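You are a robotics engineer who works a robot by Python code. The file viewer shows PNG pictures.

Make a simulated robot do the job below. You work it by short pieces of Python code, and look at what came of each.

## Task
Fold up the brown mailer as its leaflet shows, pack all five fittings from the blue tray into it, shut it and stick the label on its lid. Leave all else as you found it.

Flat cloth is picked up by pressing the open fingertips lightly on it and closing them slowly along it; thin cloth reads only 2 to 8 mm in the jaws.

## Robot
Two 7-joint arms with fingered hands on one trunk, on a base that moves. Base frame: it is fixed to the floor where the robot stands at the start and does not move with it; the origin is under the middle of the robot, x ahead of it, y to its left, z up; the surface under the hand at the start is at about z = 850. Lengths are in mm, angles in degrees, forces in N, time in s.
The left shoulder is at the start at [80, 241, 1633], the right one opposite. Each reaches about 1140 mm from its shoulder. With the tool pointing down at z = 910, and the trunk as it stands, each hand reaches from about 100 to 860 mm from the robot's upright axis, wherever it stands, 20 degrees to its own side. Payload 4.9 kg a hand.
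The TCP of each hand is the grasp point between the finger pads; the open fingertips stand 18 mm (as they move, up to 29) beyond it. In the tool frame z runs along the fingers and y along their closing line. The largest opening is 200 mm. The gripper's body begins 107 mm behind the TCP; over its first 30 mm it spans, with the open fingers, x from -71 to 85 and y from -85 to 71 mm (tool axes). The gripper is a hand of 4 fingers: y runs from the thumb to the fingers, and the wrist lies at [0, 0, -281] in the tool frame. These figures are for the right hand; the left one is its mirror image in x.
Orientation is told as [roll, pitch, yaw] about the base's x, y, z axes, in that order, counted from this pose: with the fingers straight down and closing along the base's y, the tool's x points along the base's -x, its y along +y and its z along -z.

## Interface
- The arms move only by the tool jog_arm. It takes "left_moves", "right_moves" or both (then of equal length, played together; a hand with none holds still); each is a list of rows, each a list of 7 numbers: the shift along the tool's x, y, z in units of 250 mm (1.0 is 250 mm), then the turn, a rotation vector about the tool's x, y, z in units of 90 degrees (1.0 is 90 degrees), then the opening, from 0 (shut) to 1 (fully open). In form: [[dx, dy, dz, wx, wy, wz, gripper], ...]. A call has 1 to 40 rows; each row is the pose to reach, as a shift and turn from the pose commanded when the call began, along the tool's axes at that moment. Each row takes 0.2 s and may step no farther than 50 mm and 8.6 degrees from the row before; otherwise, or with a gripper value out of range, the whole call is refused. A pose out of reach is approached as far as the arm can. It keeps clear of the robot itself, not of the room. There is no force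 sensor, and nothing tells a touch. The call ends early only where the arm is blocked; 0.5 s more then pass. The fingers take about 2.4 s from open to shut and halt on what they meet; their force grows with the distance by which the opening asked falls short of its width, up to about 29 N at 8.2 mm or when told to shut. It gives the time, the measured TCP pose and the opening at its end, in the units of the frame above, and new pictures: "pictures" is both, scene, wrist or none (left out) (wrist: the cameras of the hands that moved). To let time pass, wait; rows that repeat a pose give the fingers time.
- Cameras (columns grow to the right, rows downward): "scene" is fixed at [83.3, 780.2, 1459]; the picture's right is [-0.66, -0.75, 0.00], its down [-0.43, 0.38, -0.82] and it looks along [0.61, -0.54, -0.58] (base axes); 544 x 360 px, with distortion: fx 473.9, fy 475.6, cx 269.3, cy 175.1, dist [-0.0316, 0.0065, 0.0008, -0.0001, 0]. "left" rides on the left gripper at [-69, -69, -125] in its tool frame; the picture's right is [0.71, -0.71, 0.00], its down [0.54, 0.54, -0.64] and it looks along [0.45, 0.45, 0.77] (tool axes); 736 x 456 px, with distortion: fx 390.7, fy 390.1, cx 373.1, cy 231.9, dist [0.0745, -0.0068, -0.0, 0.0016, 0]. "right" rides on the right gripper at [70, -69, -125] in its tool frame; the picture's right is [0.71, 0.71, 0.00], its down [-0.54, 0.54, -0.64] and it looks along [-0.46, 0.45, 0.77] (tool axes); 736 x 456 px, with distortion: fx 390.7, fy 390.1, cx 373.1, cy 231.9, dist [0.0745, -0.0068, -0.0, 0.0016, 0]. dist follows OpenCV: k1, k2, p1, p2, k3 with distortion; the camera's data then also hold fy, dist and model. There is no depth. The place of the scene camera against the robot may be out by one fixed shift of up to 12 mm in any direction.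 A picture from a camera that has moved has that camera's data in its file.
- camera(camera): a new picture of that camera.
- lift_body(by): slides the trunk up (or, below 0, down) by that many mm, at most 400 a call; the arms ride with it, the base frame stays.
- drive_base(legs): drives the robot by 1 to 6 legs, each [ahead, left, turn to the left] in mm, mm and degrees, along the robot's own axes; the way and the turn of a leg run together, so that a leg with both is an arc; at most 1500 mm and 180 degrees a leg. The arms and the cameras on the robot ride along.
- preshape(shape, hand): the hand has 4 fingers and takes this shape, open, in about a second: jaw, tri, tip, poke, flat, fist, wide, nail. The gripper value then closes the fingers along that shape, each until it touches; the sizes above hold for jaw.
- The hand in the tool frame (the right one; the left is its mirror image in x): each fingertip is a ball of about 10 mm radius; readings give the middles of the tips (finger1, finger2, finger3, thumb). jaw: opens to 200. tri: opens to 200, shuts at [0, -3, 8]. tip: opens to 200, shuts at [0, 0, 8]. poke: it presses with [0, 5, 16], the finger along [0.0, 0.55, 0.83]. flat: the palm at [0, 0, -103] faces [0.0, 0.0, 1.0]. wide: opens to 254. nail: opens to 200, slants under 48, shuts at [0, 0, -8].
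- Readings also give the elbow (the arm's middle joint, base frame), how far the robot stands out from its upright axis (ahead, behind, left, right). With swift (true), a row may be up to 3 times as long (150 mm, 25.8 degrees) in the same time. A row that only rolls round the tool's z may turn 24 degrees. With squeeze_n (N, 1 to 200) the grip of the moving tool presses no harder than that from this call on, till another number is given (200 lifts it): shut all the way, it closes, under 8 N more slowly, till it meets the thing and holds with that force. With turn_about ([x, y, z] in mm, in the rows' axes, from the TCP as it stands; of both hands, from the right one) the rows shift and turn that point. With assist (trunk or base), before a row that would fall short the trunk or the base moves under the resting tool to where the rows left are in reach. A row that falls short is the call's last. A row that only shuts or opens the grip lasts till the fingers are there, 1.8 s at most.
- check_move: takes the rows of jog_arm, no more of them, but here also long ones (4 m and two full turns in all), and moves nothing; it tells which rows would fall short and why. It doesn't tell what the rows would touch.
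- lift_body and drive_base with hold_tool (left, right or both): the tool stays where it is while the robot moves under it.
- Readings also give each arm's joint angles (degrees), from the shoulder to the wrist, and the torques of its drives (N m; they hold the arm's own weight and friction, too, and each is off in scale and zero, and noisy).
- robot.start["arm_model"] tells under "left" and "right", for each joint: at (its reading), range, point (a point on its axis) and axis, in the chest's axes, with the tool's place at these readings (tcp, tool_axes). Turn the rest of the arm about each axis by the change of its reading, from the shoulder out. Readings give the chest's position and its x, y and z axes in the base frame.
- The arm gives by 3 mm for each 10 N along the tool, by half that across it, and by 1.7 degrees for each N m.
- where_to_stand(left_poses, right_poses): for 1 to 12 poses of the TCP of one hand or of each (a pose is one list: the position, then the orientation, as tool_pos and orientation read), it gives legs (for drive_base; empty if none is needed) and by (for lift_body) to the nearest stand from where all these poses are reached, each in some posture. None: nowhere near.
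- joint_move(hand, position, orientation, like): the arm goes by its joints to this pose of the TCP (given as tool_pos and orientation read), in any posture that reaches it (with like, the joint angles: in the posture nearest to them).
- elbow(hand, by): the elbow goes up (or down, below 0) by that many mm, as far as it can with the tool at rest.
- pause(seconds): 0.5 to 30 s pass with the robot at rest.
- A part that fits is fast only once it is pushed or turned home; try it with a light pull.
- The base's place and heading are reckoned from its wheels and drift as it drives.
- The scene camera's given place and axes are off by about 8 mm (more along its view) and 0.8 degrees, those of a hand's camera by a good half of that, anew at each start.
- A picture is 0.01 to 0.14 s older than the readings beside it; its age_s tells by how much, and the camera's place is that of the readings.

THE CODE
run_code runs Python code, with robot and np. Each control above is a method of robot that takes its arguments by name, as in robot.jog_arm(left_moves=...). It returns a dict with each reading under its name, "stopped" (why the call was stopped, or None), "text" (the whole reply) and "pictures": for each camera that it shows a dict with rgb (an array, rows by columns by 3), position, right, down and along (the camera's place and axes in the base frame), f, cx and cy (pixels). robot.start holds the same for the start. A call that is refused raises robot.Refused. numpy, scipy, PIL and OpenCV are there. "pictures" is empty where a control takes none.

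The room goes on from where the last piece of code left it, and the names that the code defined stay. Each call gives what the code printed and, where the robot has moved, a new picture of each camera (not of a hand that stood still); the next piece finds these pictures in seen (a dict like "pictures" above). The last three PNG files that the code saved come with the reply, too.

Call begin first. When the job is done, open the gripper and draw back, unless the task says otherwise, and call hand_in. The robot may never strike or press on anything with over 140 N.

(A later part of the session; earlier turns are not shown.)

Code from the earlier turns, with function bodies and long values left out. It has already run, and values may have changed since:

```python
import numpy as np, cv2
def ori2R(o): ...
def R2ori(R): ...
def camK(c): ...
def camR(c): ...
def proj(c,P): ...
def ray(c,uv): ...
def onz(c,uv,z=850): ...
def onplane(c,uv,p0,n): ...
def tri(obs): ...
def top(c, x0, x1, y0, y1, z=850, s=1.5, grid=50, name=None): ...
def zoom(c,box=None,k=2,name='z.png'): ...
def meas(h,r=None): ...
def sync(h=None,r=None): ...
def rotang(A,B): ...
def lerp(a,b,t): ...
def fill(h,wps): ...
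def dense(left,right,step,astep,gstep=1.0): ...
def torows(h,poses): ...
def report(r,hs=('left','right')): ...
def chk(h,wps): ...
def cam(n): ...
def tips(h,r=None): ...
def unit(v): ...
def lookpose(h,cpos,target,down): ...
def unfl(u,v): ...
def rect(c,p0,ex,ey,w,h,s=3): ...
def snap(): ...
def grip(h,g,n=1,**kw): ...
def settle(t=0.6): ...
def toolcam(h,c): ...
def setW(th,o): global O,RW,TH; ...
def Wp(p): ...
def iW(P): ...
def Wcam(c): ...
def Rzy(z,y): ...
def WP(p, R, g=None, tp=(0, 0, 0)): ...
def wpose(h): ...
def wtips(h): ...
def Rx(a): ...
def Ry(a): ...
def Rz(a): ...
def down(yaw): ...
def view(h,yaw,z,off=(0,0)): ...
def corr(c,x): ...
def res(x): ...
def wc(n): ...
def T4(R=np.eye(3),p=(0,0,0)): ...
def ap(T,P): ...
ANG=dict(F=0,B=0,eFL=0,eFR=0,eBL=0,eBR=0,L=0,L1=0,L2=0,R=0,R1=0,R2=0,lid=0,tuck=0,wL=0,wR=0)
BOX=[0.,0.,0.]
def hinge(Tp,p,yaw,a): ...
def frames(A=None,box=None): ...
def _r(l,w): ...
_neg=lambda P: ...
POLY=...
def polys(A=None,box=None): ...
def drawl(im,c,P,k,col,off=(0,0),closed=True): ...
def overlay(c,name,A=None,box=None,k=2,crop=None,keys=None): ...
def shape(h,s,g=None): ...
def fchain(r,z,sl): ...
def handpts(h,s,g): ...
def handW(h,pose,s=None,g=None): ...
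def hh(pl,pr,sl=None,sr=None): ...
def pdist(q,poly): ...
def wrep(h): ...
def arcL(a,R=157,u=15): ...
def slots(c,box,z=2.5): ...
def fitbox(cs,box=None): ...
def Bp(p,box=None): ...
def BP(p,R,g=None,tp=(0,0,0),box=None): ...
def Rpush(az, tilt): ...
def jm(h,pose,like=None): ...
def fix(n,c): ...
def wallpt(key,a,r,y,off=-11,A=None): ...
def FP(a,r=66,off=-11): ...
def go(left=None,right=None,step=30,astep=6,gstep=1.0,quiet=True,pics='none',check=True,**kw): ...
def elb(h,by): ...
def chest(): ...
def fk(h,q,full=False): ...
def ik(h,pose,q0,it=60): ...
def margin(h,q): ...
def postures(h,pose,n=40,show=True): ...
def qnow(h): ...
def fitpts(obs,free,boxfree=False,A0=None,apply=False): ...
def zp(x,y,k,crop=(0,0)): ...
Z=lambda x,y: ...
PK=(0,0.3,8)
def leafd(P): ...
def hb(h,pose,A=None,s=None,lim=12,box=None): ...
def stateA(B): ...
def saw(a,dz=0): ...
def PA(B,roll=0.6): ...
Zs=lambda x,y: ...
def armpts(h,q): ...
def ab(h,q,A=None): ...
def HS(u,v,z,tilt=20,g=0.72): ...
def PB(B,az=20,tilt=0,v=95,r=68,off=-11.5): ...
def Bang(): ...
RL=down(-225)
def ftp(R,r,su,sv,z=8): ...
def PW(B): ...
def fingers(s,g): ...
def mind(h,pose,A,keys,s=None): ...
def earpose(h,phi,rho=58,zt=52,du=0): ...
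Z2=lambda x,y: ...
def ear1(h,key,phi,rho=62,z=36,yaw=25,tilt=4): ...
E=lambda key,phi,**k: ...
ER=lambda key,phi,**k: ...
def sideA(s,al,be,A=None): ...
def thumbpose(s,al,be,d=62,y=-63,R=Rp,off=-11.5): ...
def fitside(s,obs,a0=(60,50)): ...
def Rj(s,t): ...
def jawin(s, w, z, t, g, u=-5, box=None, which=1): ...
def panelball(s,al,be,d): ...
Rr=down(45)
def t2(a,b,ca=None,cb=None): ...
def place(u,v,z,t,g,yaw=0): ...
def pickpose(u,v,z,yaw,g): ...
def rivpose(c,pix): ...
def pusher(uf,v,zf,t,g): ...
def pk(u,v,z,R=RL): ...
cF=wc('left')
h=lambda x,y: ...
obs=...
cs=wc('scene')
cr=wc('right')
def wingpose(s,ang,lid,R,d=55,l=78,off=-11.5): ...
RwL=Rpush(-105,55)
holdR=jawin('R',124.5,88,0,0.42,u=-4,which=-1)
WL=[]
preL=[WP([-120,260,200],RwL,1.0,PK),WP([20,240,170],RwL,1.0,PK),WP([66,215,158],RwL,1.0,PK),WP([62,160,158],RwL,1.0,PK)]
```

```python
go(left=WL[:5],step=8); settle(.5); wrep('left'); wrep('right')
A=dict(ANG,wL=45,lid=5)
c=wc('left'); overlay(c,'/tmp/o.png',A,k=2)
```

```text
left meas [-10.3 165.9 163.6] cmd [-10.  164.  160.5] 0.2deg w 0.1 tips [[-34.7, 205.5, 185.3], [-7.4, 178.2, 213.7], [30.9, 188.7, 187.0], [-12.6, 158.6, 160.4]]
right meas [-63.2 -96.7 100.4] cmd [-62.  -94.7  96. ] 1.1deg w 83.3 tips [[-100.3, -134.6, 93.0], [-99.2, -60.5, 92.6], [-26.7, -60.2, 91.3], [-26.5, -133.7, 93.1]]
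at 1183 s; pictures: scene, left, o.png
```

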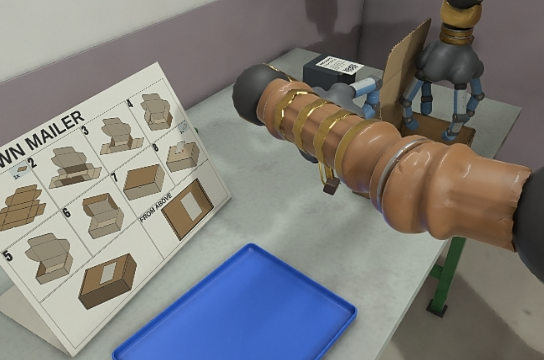

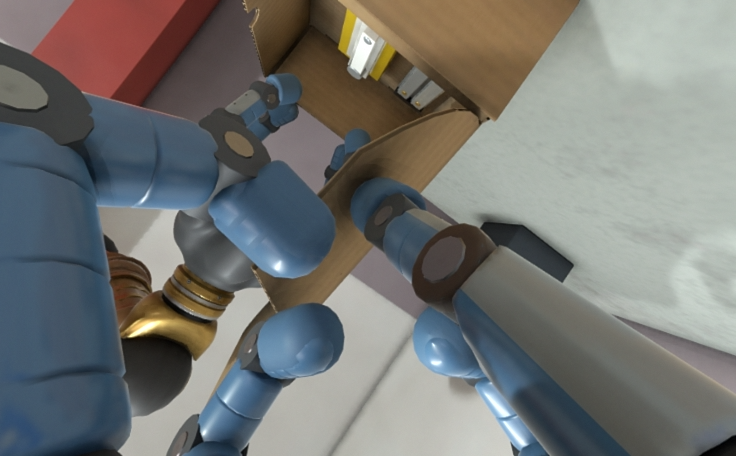

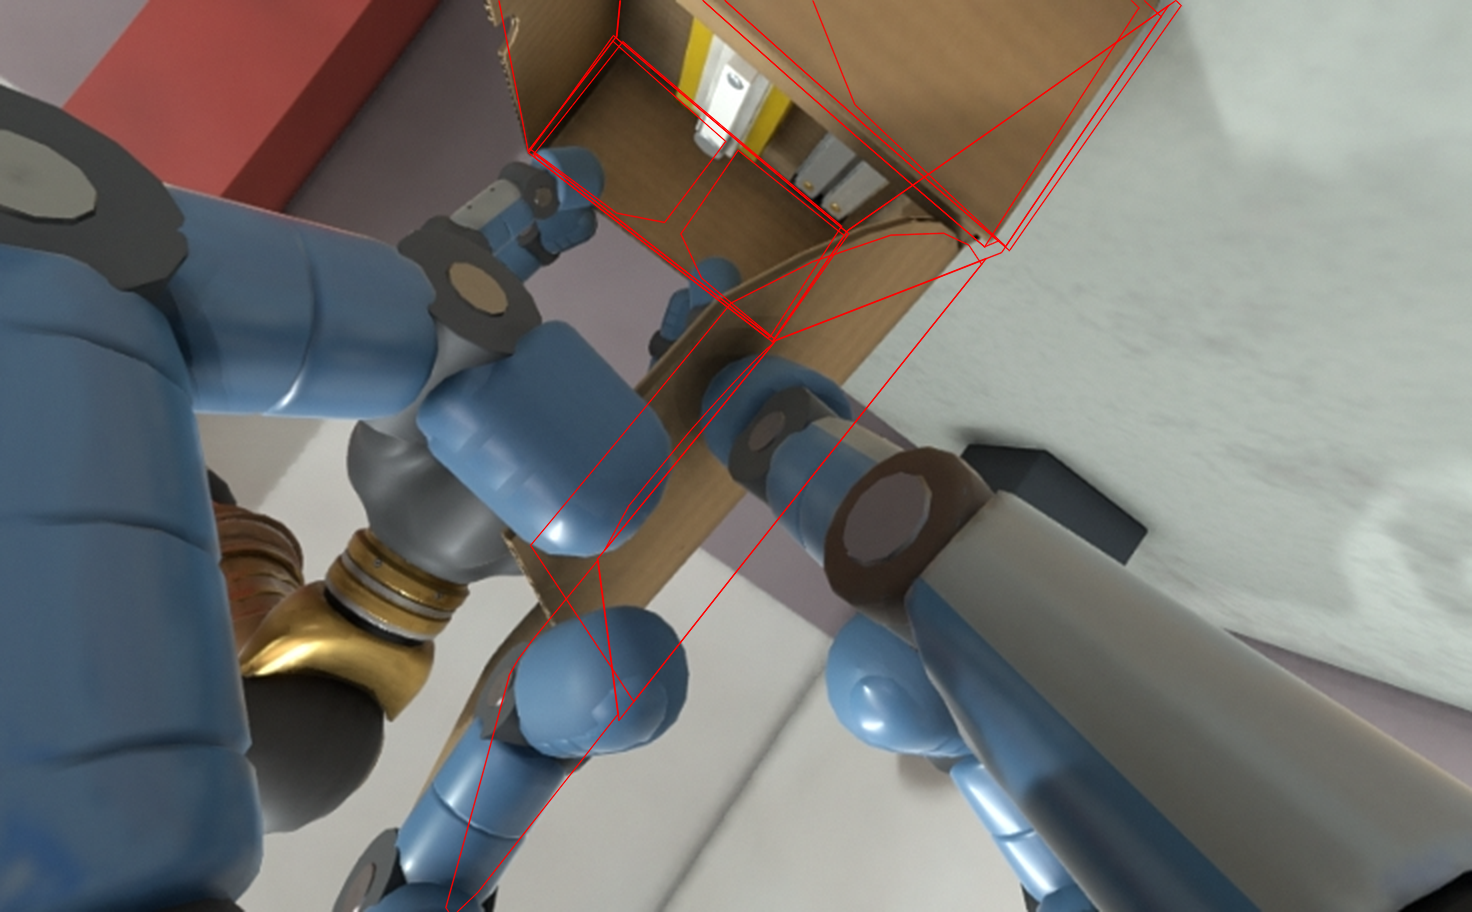

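```python
go(left=WL[5:],step=8); settle(.5); wrep('left')
c=wc('left'); overlay(c,'/tmp/o.png',dict(ANG,wL=97,lid=3),k=2)
go(left=[WL[7],WL[6],WP([-32,165,156],RwL,1.0,PK),WP([-50,200,165],RwL,1.0,PK)],step=12); settle(.5)
c=wc('left'); overlay(c,'/tmp/o2.png',dict(ANG,wL=66,lid=1),k=2)
```

```text
left meas [-31.1 123.3 163.9] cmd [-29.9 121.7 162.8] 0.2deg w 0.1 tips [[-55.6, 162.9, 185.5], [-28.3, 135.8, 213.9], [10.0, 146.2, 187.3], [-32.8, 116.7, 161.9]]
at 1189 s; pictures: scene, left, o.png, o2.png
```

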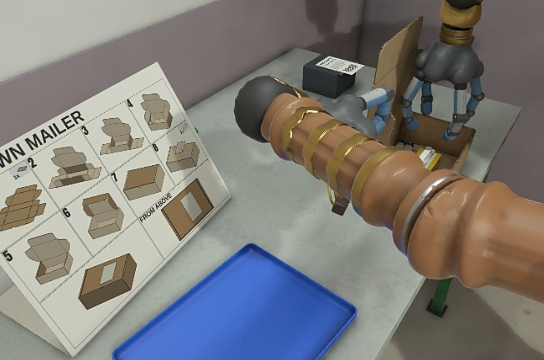

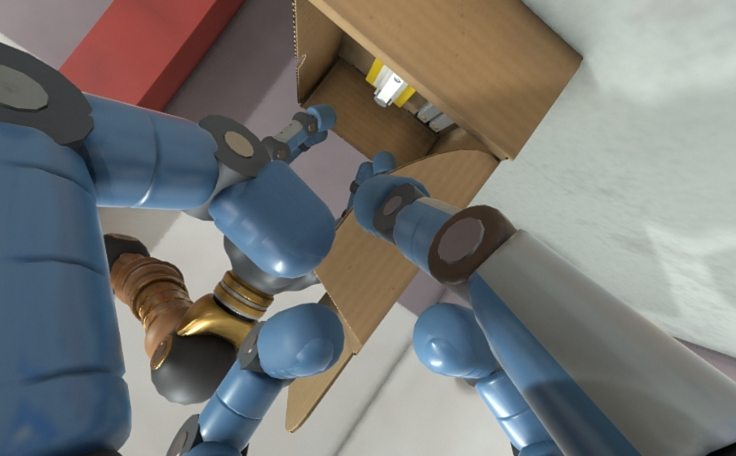

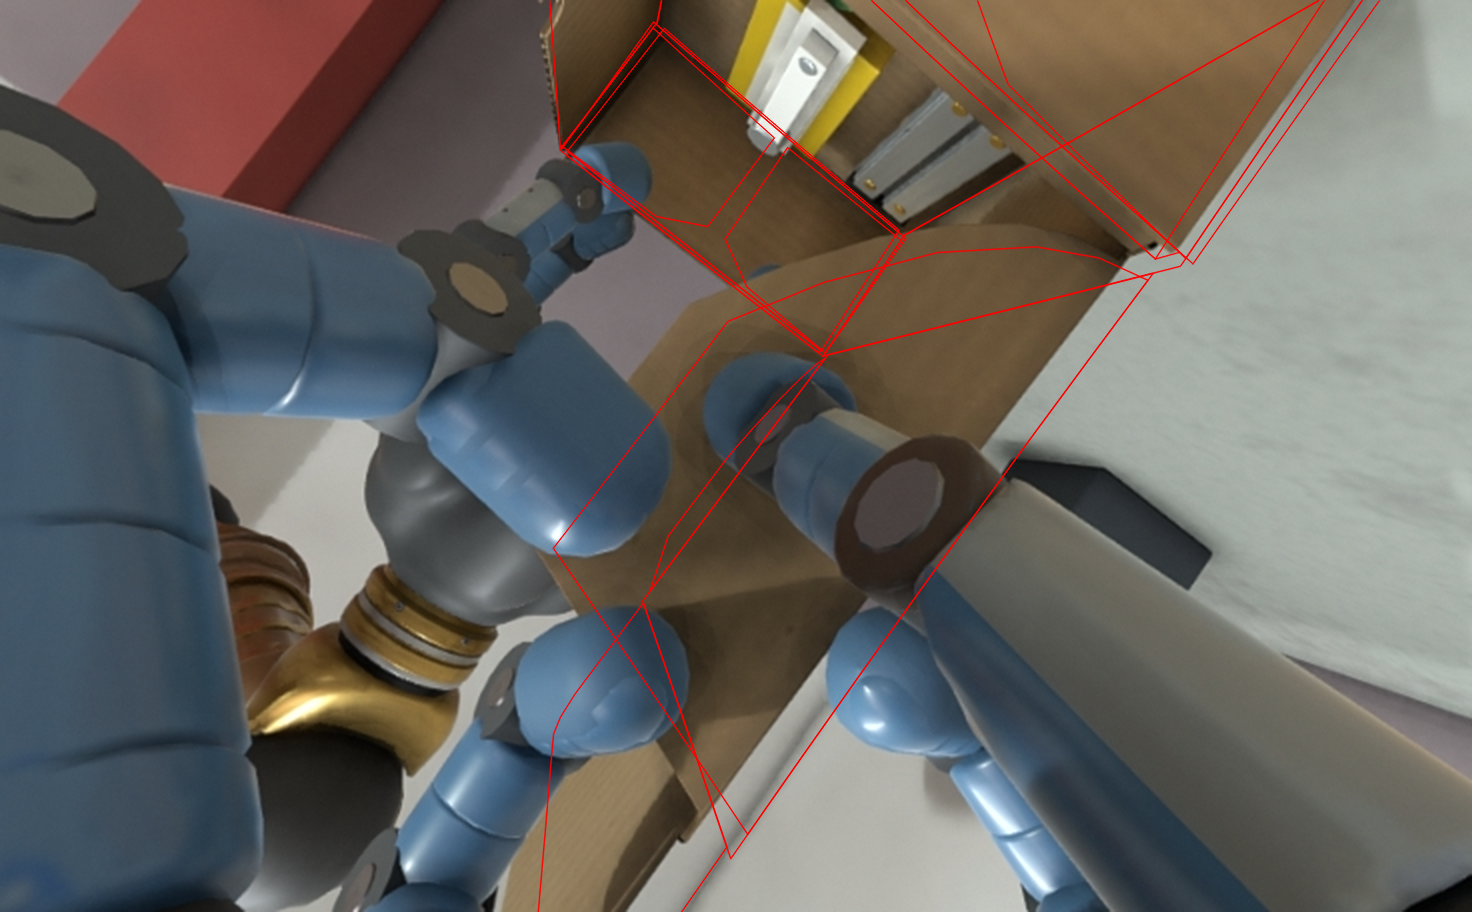

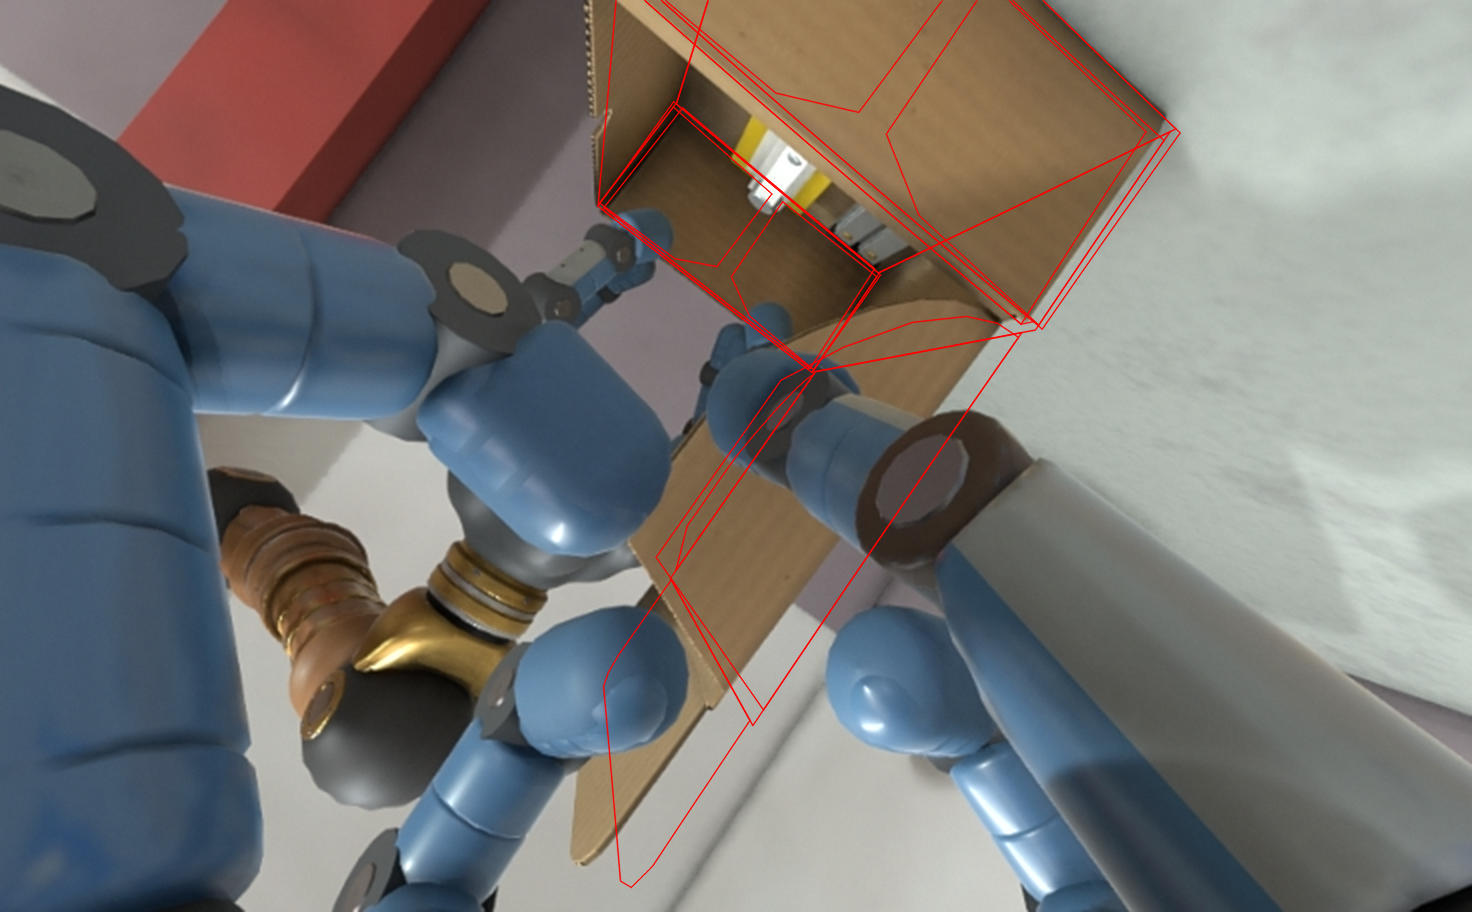

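```python
BOX[:]=[-61,-7,1.3]; ANG.update(wL=66,lid=3)
go(left=[WP([-110,240,200],RwL,1.0,PK),BP([-110,250,210],RL,1.0)])
go(right=[jawin('R',124.5,125,0,0.42,u=-10,which=-1),jawin('R',300,190,0,0.42,u=-20,which=-1)],step=25)
shape('left','jaw',0.05); shape('right','poke',1.0)
HL=[BP([-75,200,170],RL,0.05),BP([-75,45,150],RL,0.05),place(-12,45,120,0,0.05),place(-8,47,50,0,0.05)]
for q in HL: print(hb('left',q,None,'jaw'))
go(left=HL,step=25); settle(.5)
c=wc('left'); overlay(c,'/tmp/o.png',k=2)
c=wc('right'); overlay(c,'/tmp/o2.png',k=2)
```

```text
[]
[]
[]
['wL:cam 0']
at 1209 s; pictures: scene, right, left, o.png, o2.png
```

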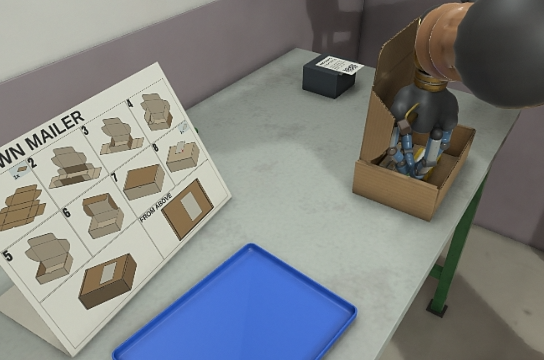

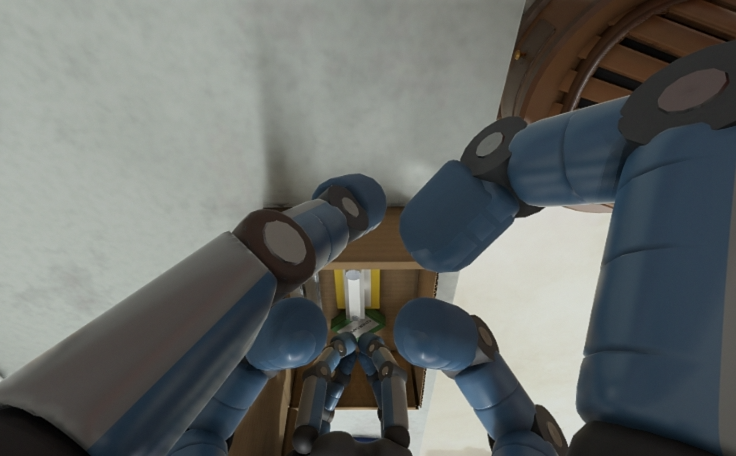

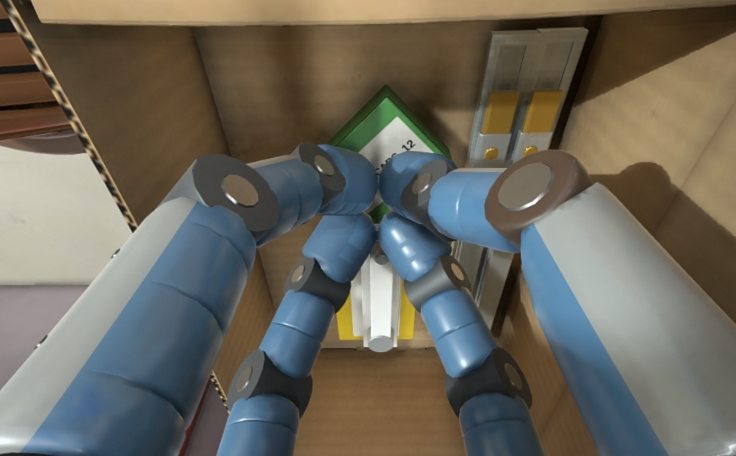

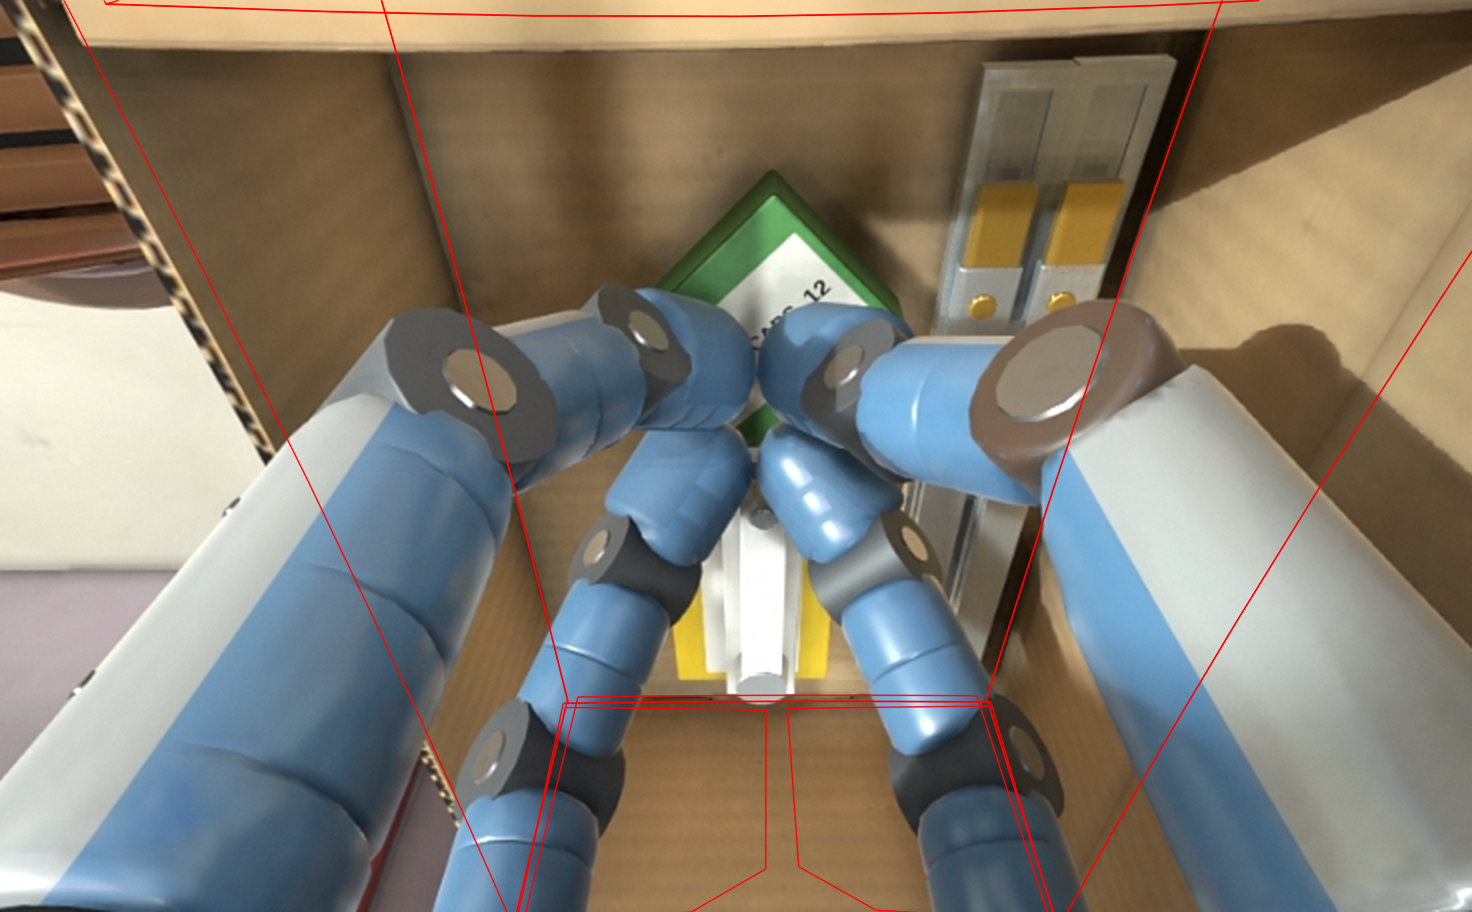

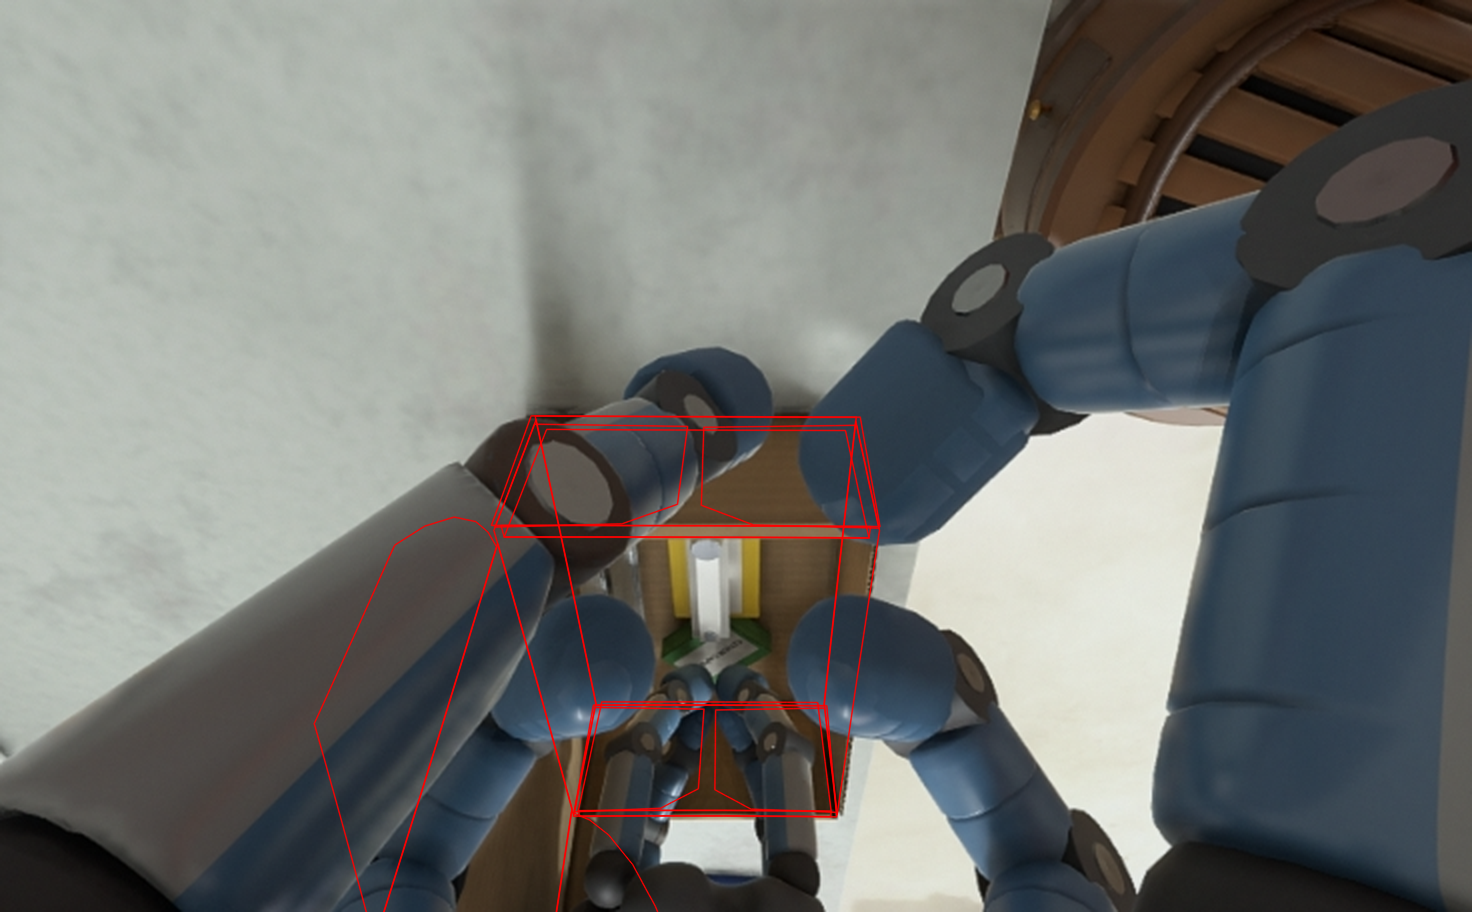

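```python
ANG['F']=86.5
holdL=place(-10,45,26.5,0,0.05,8); print(hb('left',holdL,None,'jaw'))
go(left=[place(-10,45,45,0,0.05,8),holdL],step=6); settle(.5); wrep('left')
RwR=Rz(BOX[2])@Rpush(105,55)
WR=[]
for a,l in [(-2.5,3),(10,5),(22,7),(35,7),(48,7),(60,6),(75,5),(88,4),(97,3)]:
    q,A,p=wingpose('R',a,l,RwR); WR.append(q); print(a,p.round(0),hb('right',q,A,'poke'),hh(holdL,q,'jaw','poke'))
p0=wingpose('R',-2.5,3,RwR)[2]
preR=[WP([-40,-280,200],RwR,1.0,PK),WP([40,-245,170],RwR,1.0,PK),WP(p0+[14,-40,0],RwR,1.0,PK),WP(p0+[10,0,0],RwR,1.0,PK)]
for q in preR: print(hb('right',q,None,'poke'))
go(right=preR,step=25); settle(.5); wrep('right')
c=wc('right'); overlay(c,'/tmp/o2.png',k=2)
```

```text
[]
left meas [-71.5  35.5  38.6] cmd [-72.   37.8  34.5] 0.2deg w 11.7 tips [[-83.4, 44.2, 31.1], [-80.7, 23.8, 30.5], [-59.8, 27.2, 30.8], [-63.4, 47.2, 30.9]]
-2.5 [  36. -177.  159.] ['wR:f2.2 7', 'wR:f4.2 0'] (159, 'body', 'f4.2')
10 [  22. -179.  158.] ['wR:f2.2 11', 'wR:f4.2 0'] (154, 'body', 'f4.2')
22 [   7. -178.  157.] ['wR:f4.2 0'] (149, 'body', 'f4.2')
35 [  -5. -175.  156.] ['wR:f4.2 0'] (142, 'body', 'f4.2')
48 [ -16. -169.  155.] ['wR:f2.1 12', 'wR:f4.2 0'] (133, 'body', 'f4.2')
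60 [ -24. -161.  155.] ['wR:f2.1 11', 'wR:f4.2 0'] (124, 'body', 'f4.2')
75 [ -31. -149.  155.] ['wR:f2.2 10', 'wR:f4.2 0'] (111, 'body', 'f4.2')
88 [ -34. -137.  156.] ['wR:f2.2 9', 'wR:f4.2 0'] (99, 'body', 'f4.2')
97 [ -35. -129.  156.] ['wR:f2.2 8', 'wR:f4.2 0'] (90, 'body', 'f4.2')
[]
[]
[]
['wR:f4.2 10']
right meas [  46.9 -184.5  160.1] cmd [  48.3 -183.2  163.3] 0.2deg w 0.0 tips [[22.7, -224.1, 181.8], [50.5, -196.7, 210.1], [89.5, -205.0, 182.0], [45.1, -178.0, 155.4]]
at 1216 s; pictures: scene, right, left, o2.png
```

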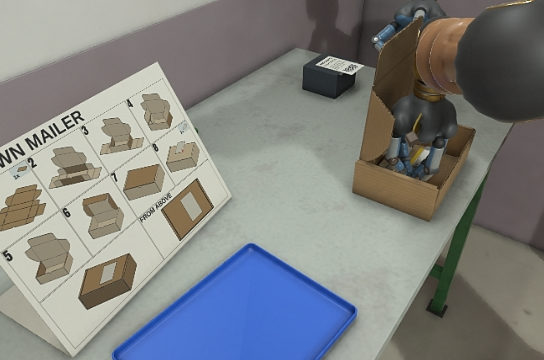

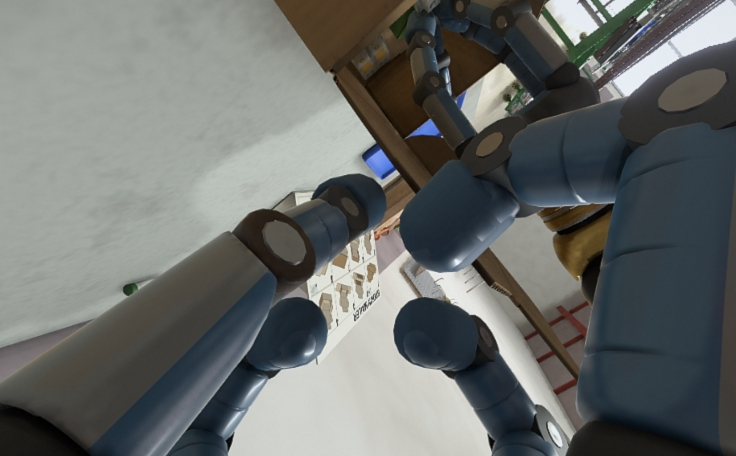

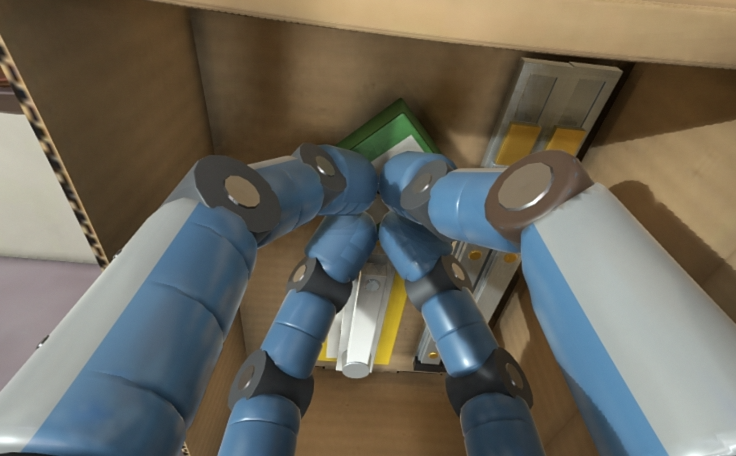

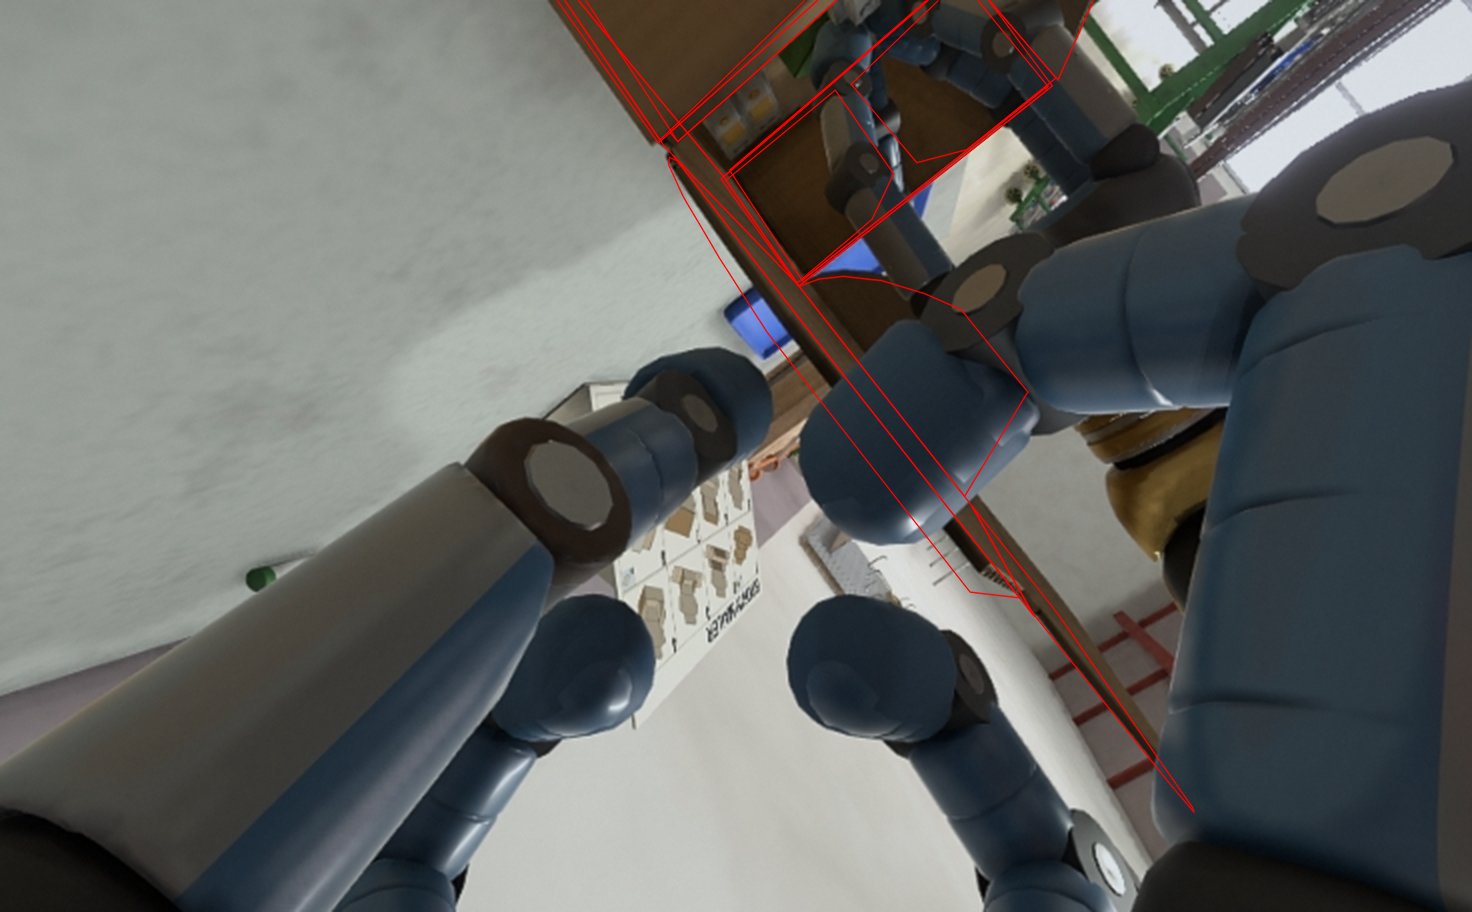

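```python
go(right=WR[:5],step=8); settle(.5); wrep('right')
go(right=WR[5:],step=8); settle(.5); wrep('right')
c=wc('right'); overlay(c,'/tmp/o.png',dict(ANG,wR=97,lid=4),k=2)
go(right=[WR[7],WR[6],WP([-34,-178,156],RwR,1.0,PK),WP([-55,-225,170],RwR,1.0,PK)],step=12); settle(.5)
c=wc('right'); overlay(c,'/tmp/o2.png',dict(ANG,wR=66,lid=4),k=2)
```

```text
right meas [ -15.5 -176.5  156.3] cmd [ -14.2 -175.3  158.9] 0.2deg w 0.0 tips [[-39.8, -216.0, 178.0], [-12.0, -188.6, 206.3], [27.0, -197.0, 178.3], [-17.7, -170.3, 151.5]]
right meas [ -33.4 -136.2  158.6] cmd [ -32.6 -135.1  160.8] 0.2deg w 0.0 tips [[-57.7, -175.7, 180.3], [-29.9, -148.3, 208.6], [9.2, -156.7, 180.6], [-35.6, -130.0, 153.8]]
at 1225 s; pictures: scene, right, o.png, o2.png
```

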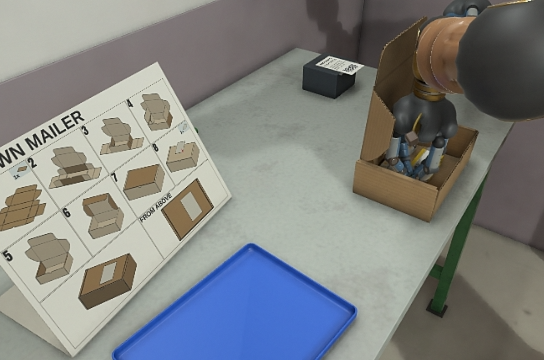

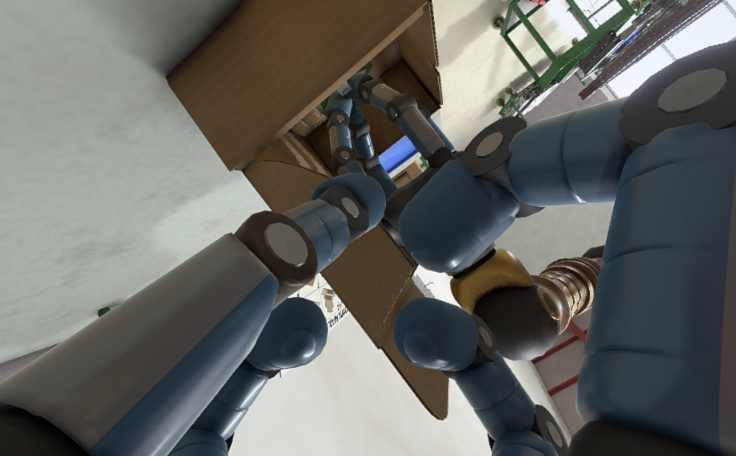

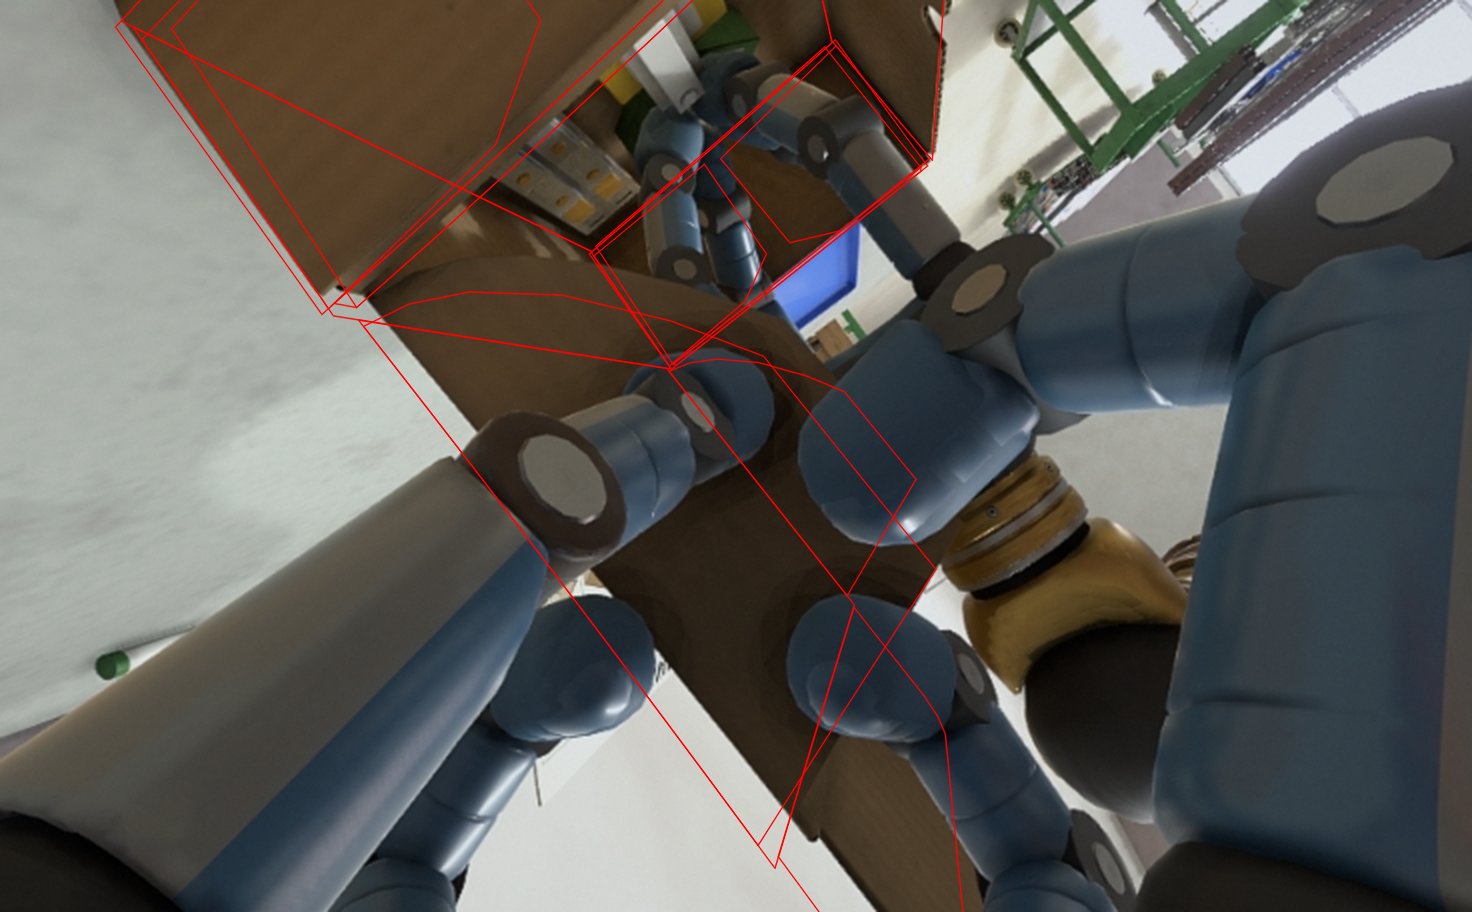

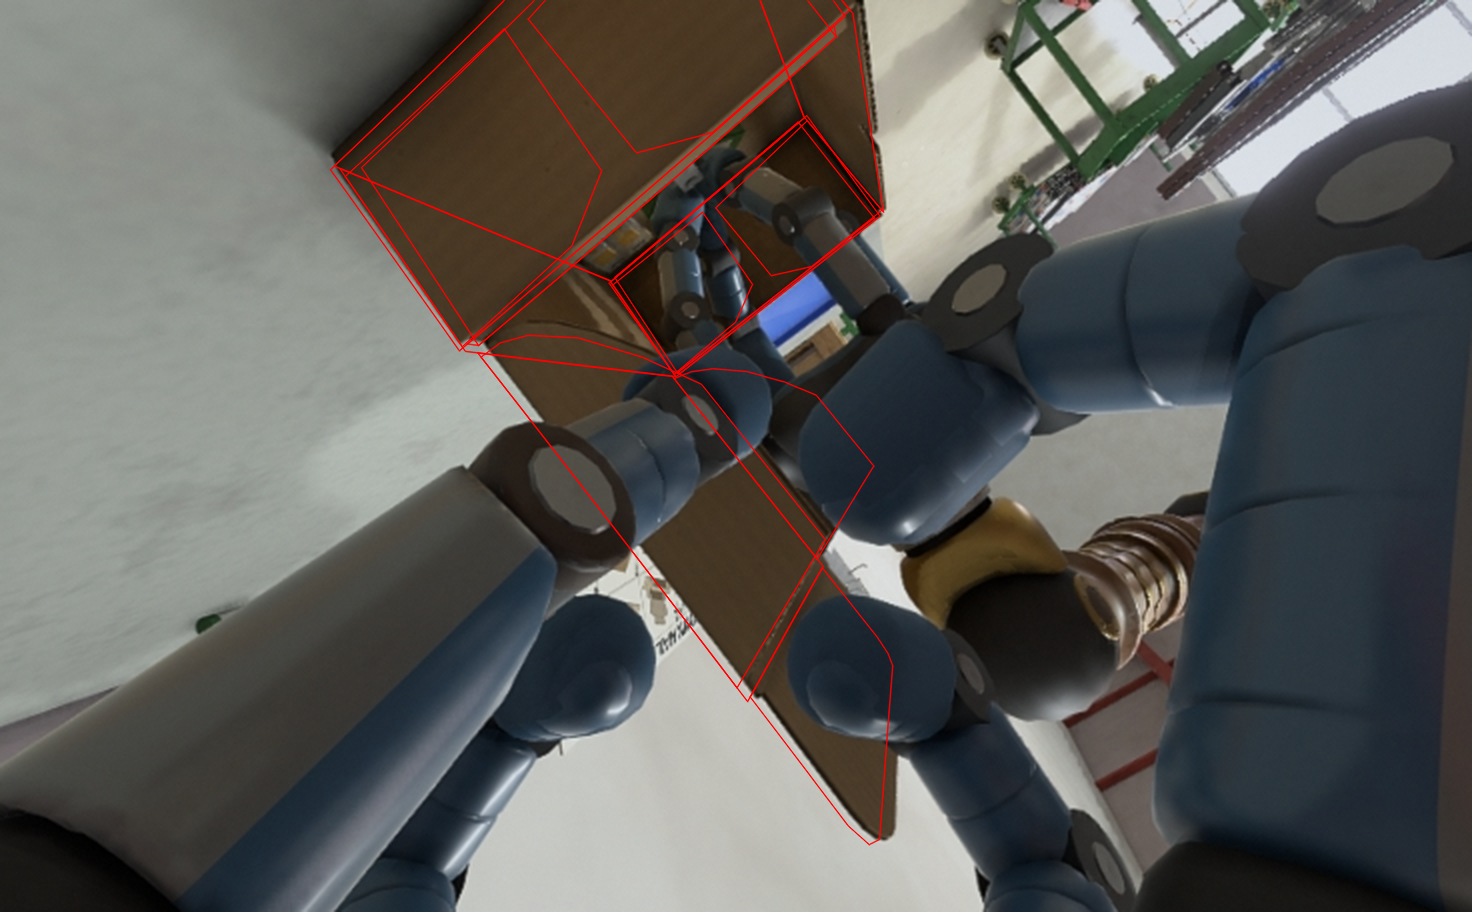

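```python
ANG.update(wR=66,lid=5)
outL=[place(-14,40,70,0,0.05,8),place(-20,35,120,0,0.05,8),BP([-90,40,160],RL,0.05),BP([-110,250,200],RL,0.05)]
for q in outL: print(hb('left',q,None,'jaw'))
go(left=outL,step=20)
go(right=[WP([-110,-280,230],RwR,1.0,PK),BP([-60,-280,300],Rr,1.0)])
shape('right','jaw',0.22)
go(left=[BP([-20,340,230],Rx(-15)@RL,1.0)]); settle(1)
c=wc('left'); overlay(c,'/tmp/o.png',k=2)
def tuckpose(lid,th,g,lag=0,d=52,v=-10):
    A=dict(ANG,lid=lid,tuck=th); p=ap(frames(A)['tuck'],[d,v,0])
    return WP(p,Rz(BOX[2])@Ry(-(lid+th+ANG['B']-90-lag))@Rr,g,(0,0,6)),A,p
TK=[]
for lid,th,lag in [(5,0,0),(9,10,-3),(10,22,-3),(9,35,0),(8,50,0),(7,65,0),(6,80,3),(5,95,8),(5,106,14)]:
    q,A,p=tuckpose(lid,th,0.0,lag); TK.append(q); print(lid,th,p.round(0),[x for x in hb('right',q,A,'jaw') if not x.startswith('tuck')])
print(chk('right',[BP([0,-200,380],Rr,0.2),BP([62,-10,360],Rr,0.2)]+TK)['text'][:600])
```

```text
[]
[]
[]
[]
5 0 [  7. -15. 291.] []
9 10 [-17. -16. 287.] []
10 22 [-30. -16. 282.] []
9 35 [-36. -16. 276.] []
8 50 [-41. -17. 267.] []
7 65 [-44. -17. 256.] []
6 80 [-44. -17. 243.] []
5 95 [-41. -17. 231.] []
5 106 [-38. -16. 221.] []
every row is in reach
right fingertips at the last pose, as now bent (base frame): [[535.0, -32.0, 1046.0], [525.0, 12.0, 1047.0], [520.0, 11.0, 1091.0], [531.0, -33.0, 1091.0]]
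every row is in reach
right fingertips at the last pose, as now bent (base frame): [[535.0, -32.0, 1046.0], [525.0, 12.0, 1047.0], [520.0, 11.0, 1091.0], [531.0, -33.0, 1091.0]]
at 1243 s; pictures: scene, right, left, o.png
```

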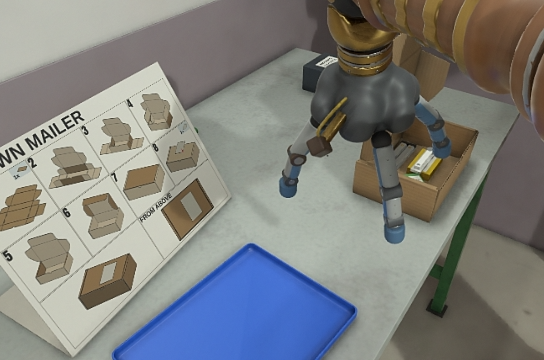

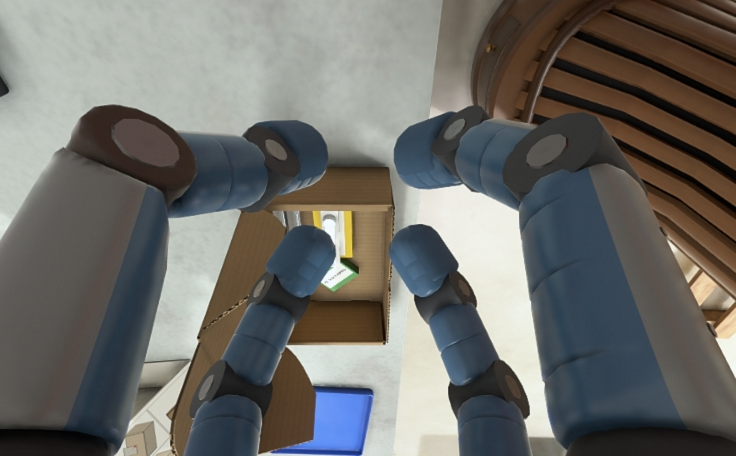

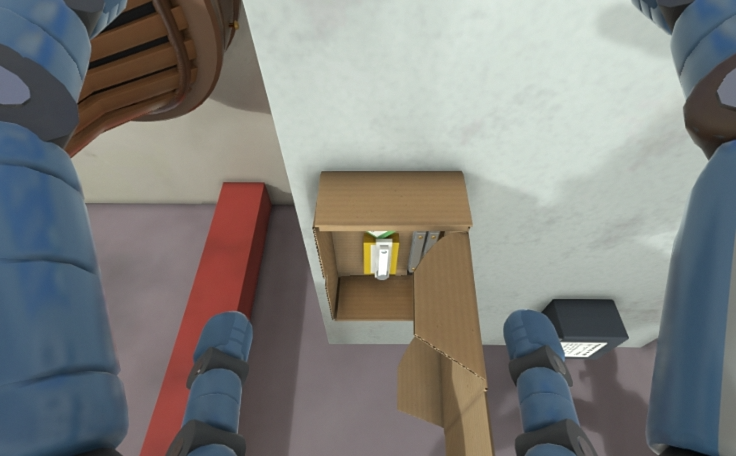

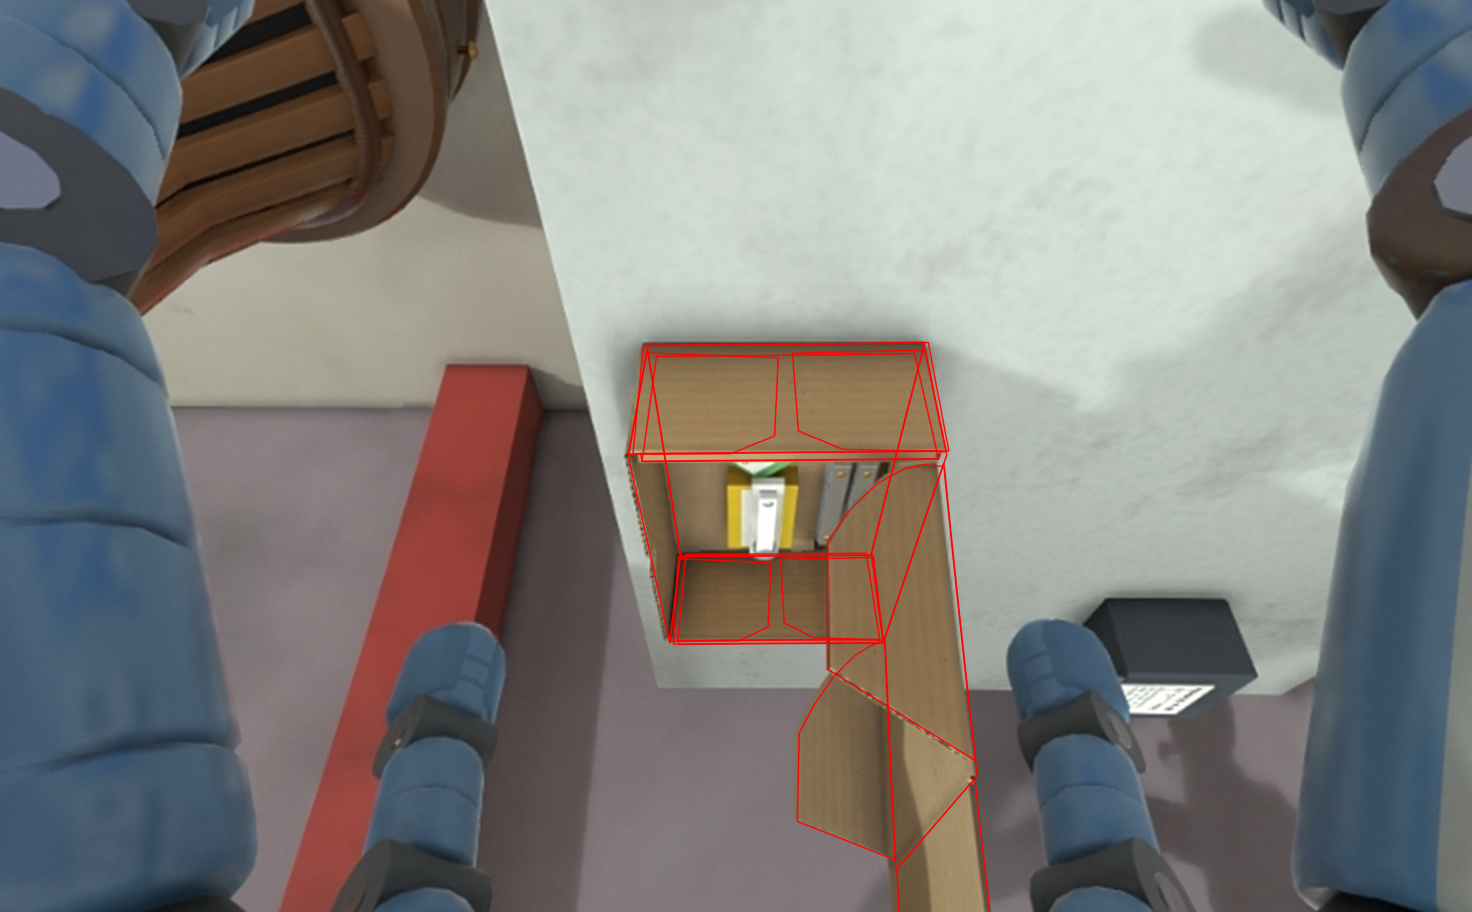

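```python
q0=tuckpose(5,0,0.22,d=95)[0]
go(right=[BP([0,-200,380],Rr,0.22),q0],left=[BP([-20,360,240],Rx(-32)@RL,1.0)],step=25); settle(.7); wrep('right')
c=wc('left'); overlay(c,'/tmp/o.png',k=2)
c=wc('right'); overlay(c,'/tmp/o2.png',k=2)
```

```text
right meas [  1.4 -13.5 337.4] cmd [  3.5 -15.5 339.9] 0.1deg w 45.0 tips [[-20.7, -36.2, 327.9], [-20.2, 7.7, 327.6], [24.2, 10.3, 330.4], [24.8, -34.9, 330.7]]
at 1248 s; pictures: scene, right, left, o.png, o2.png
```

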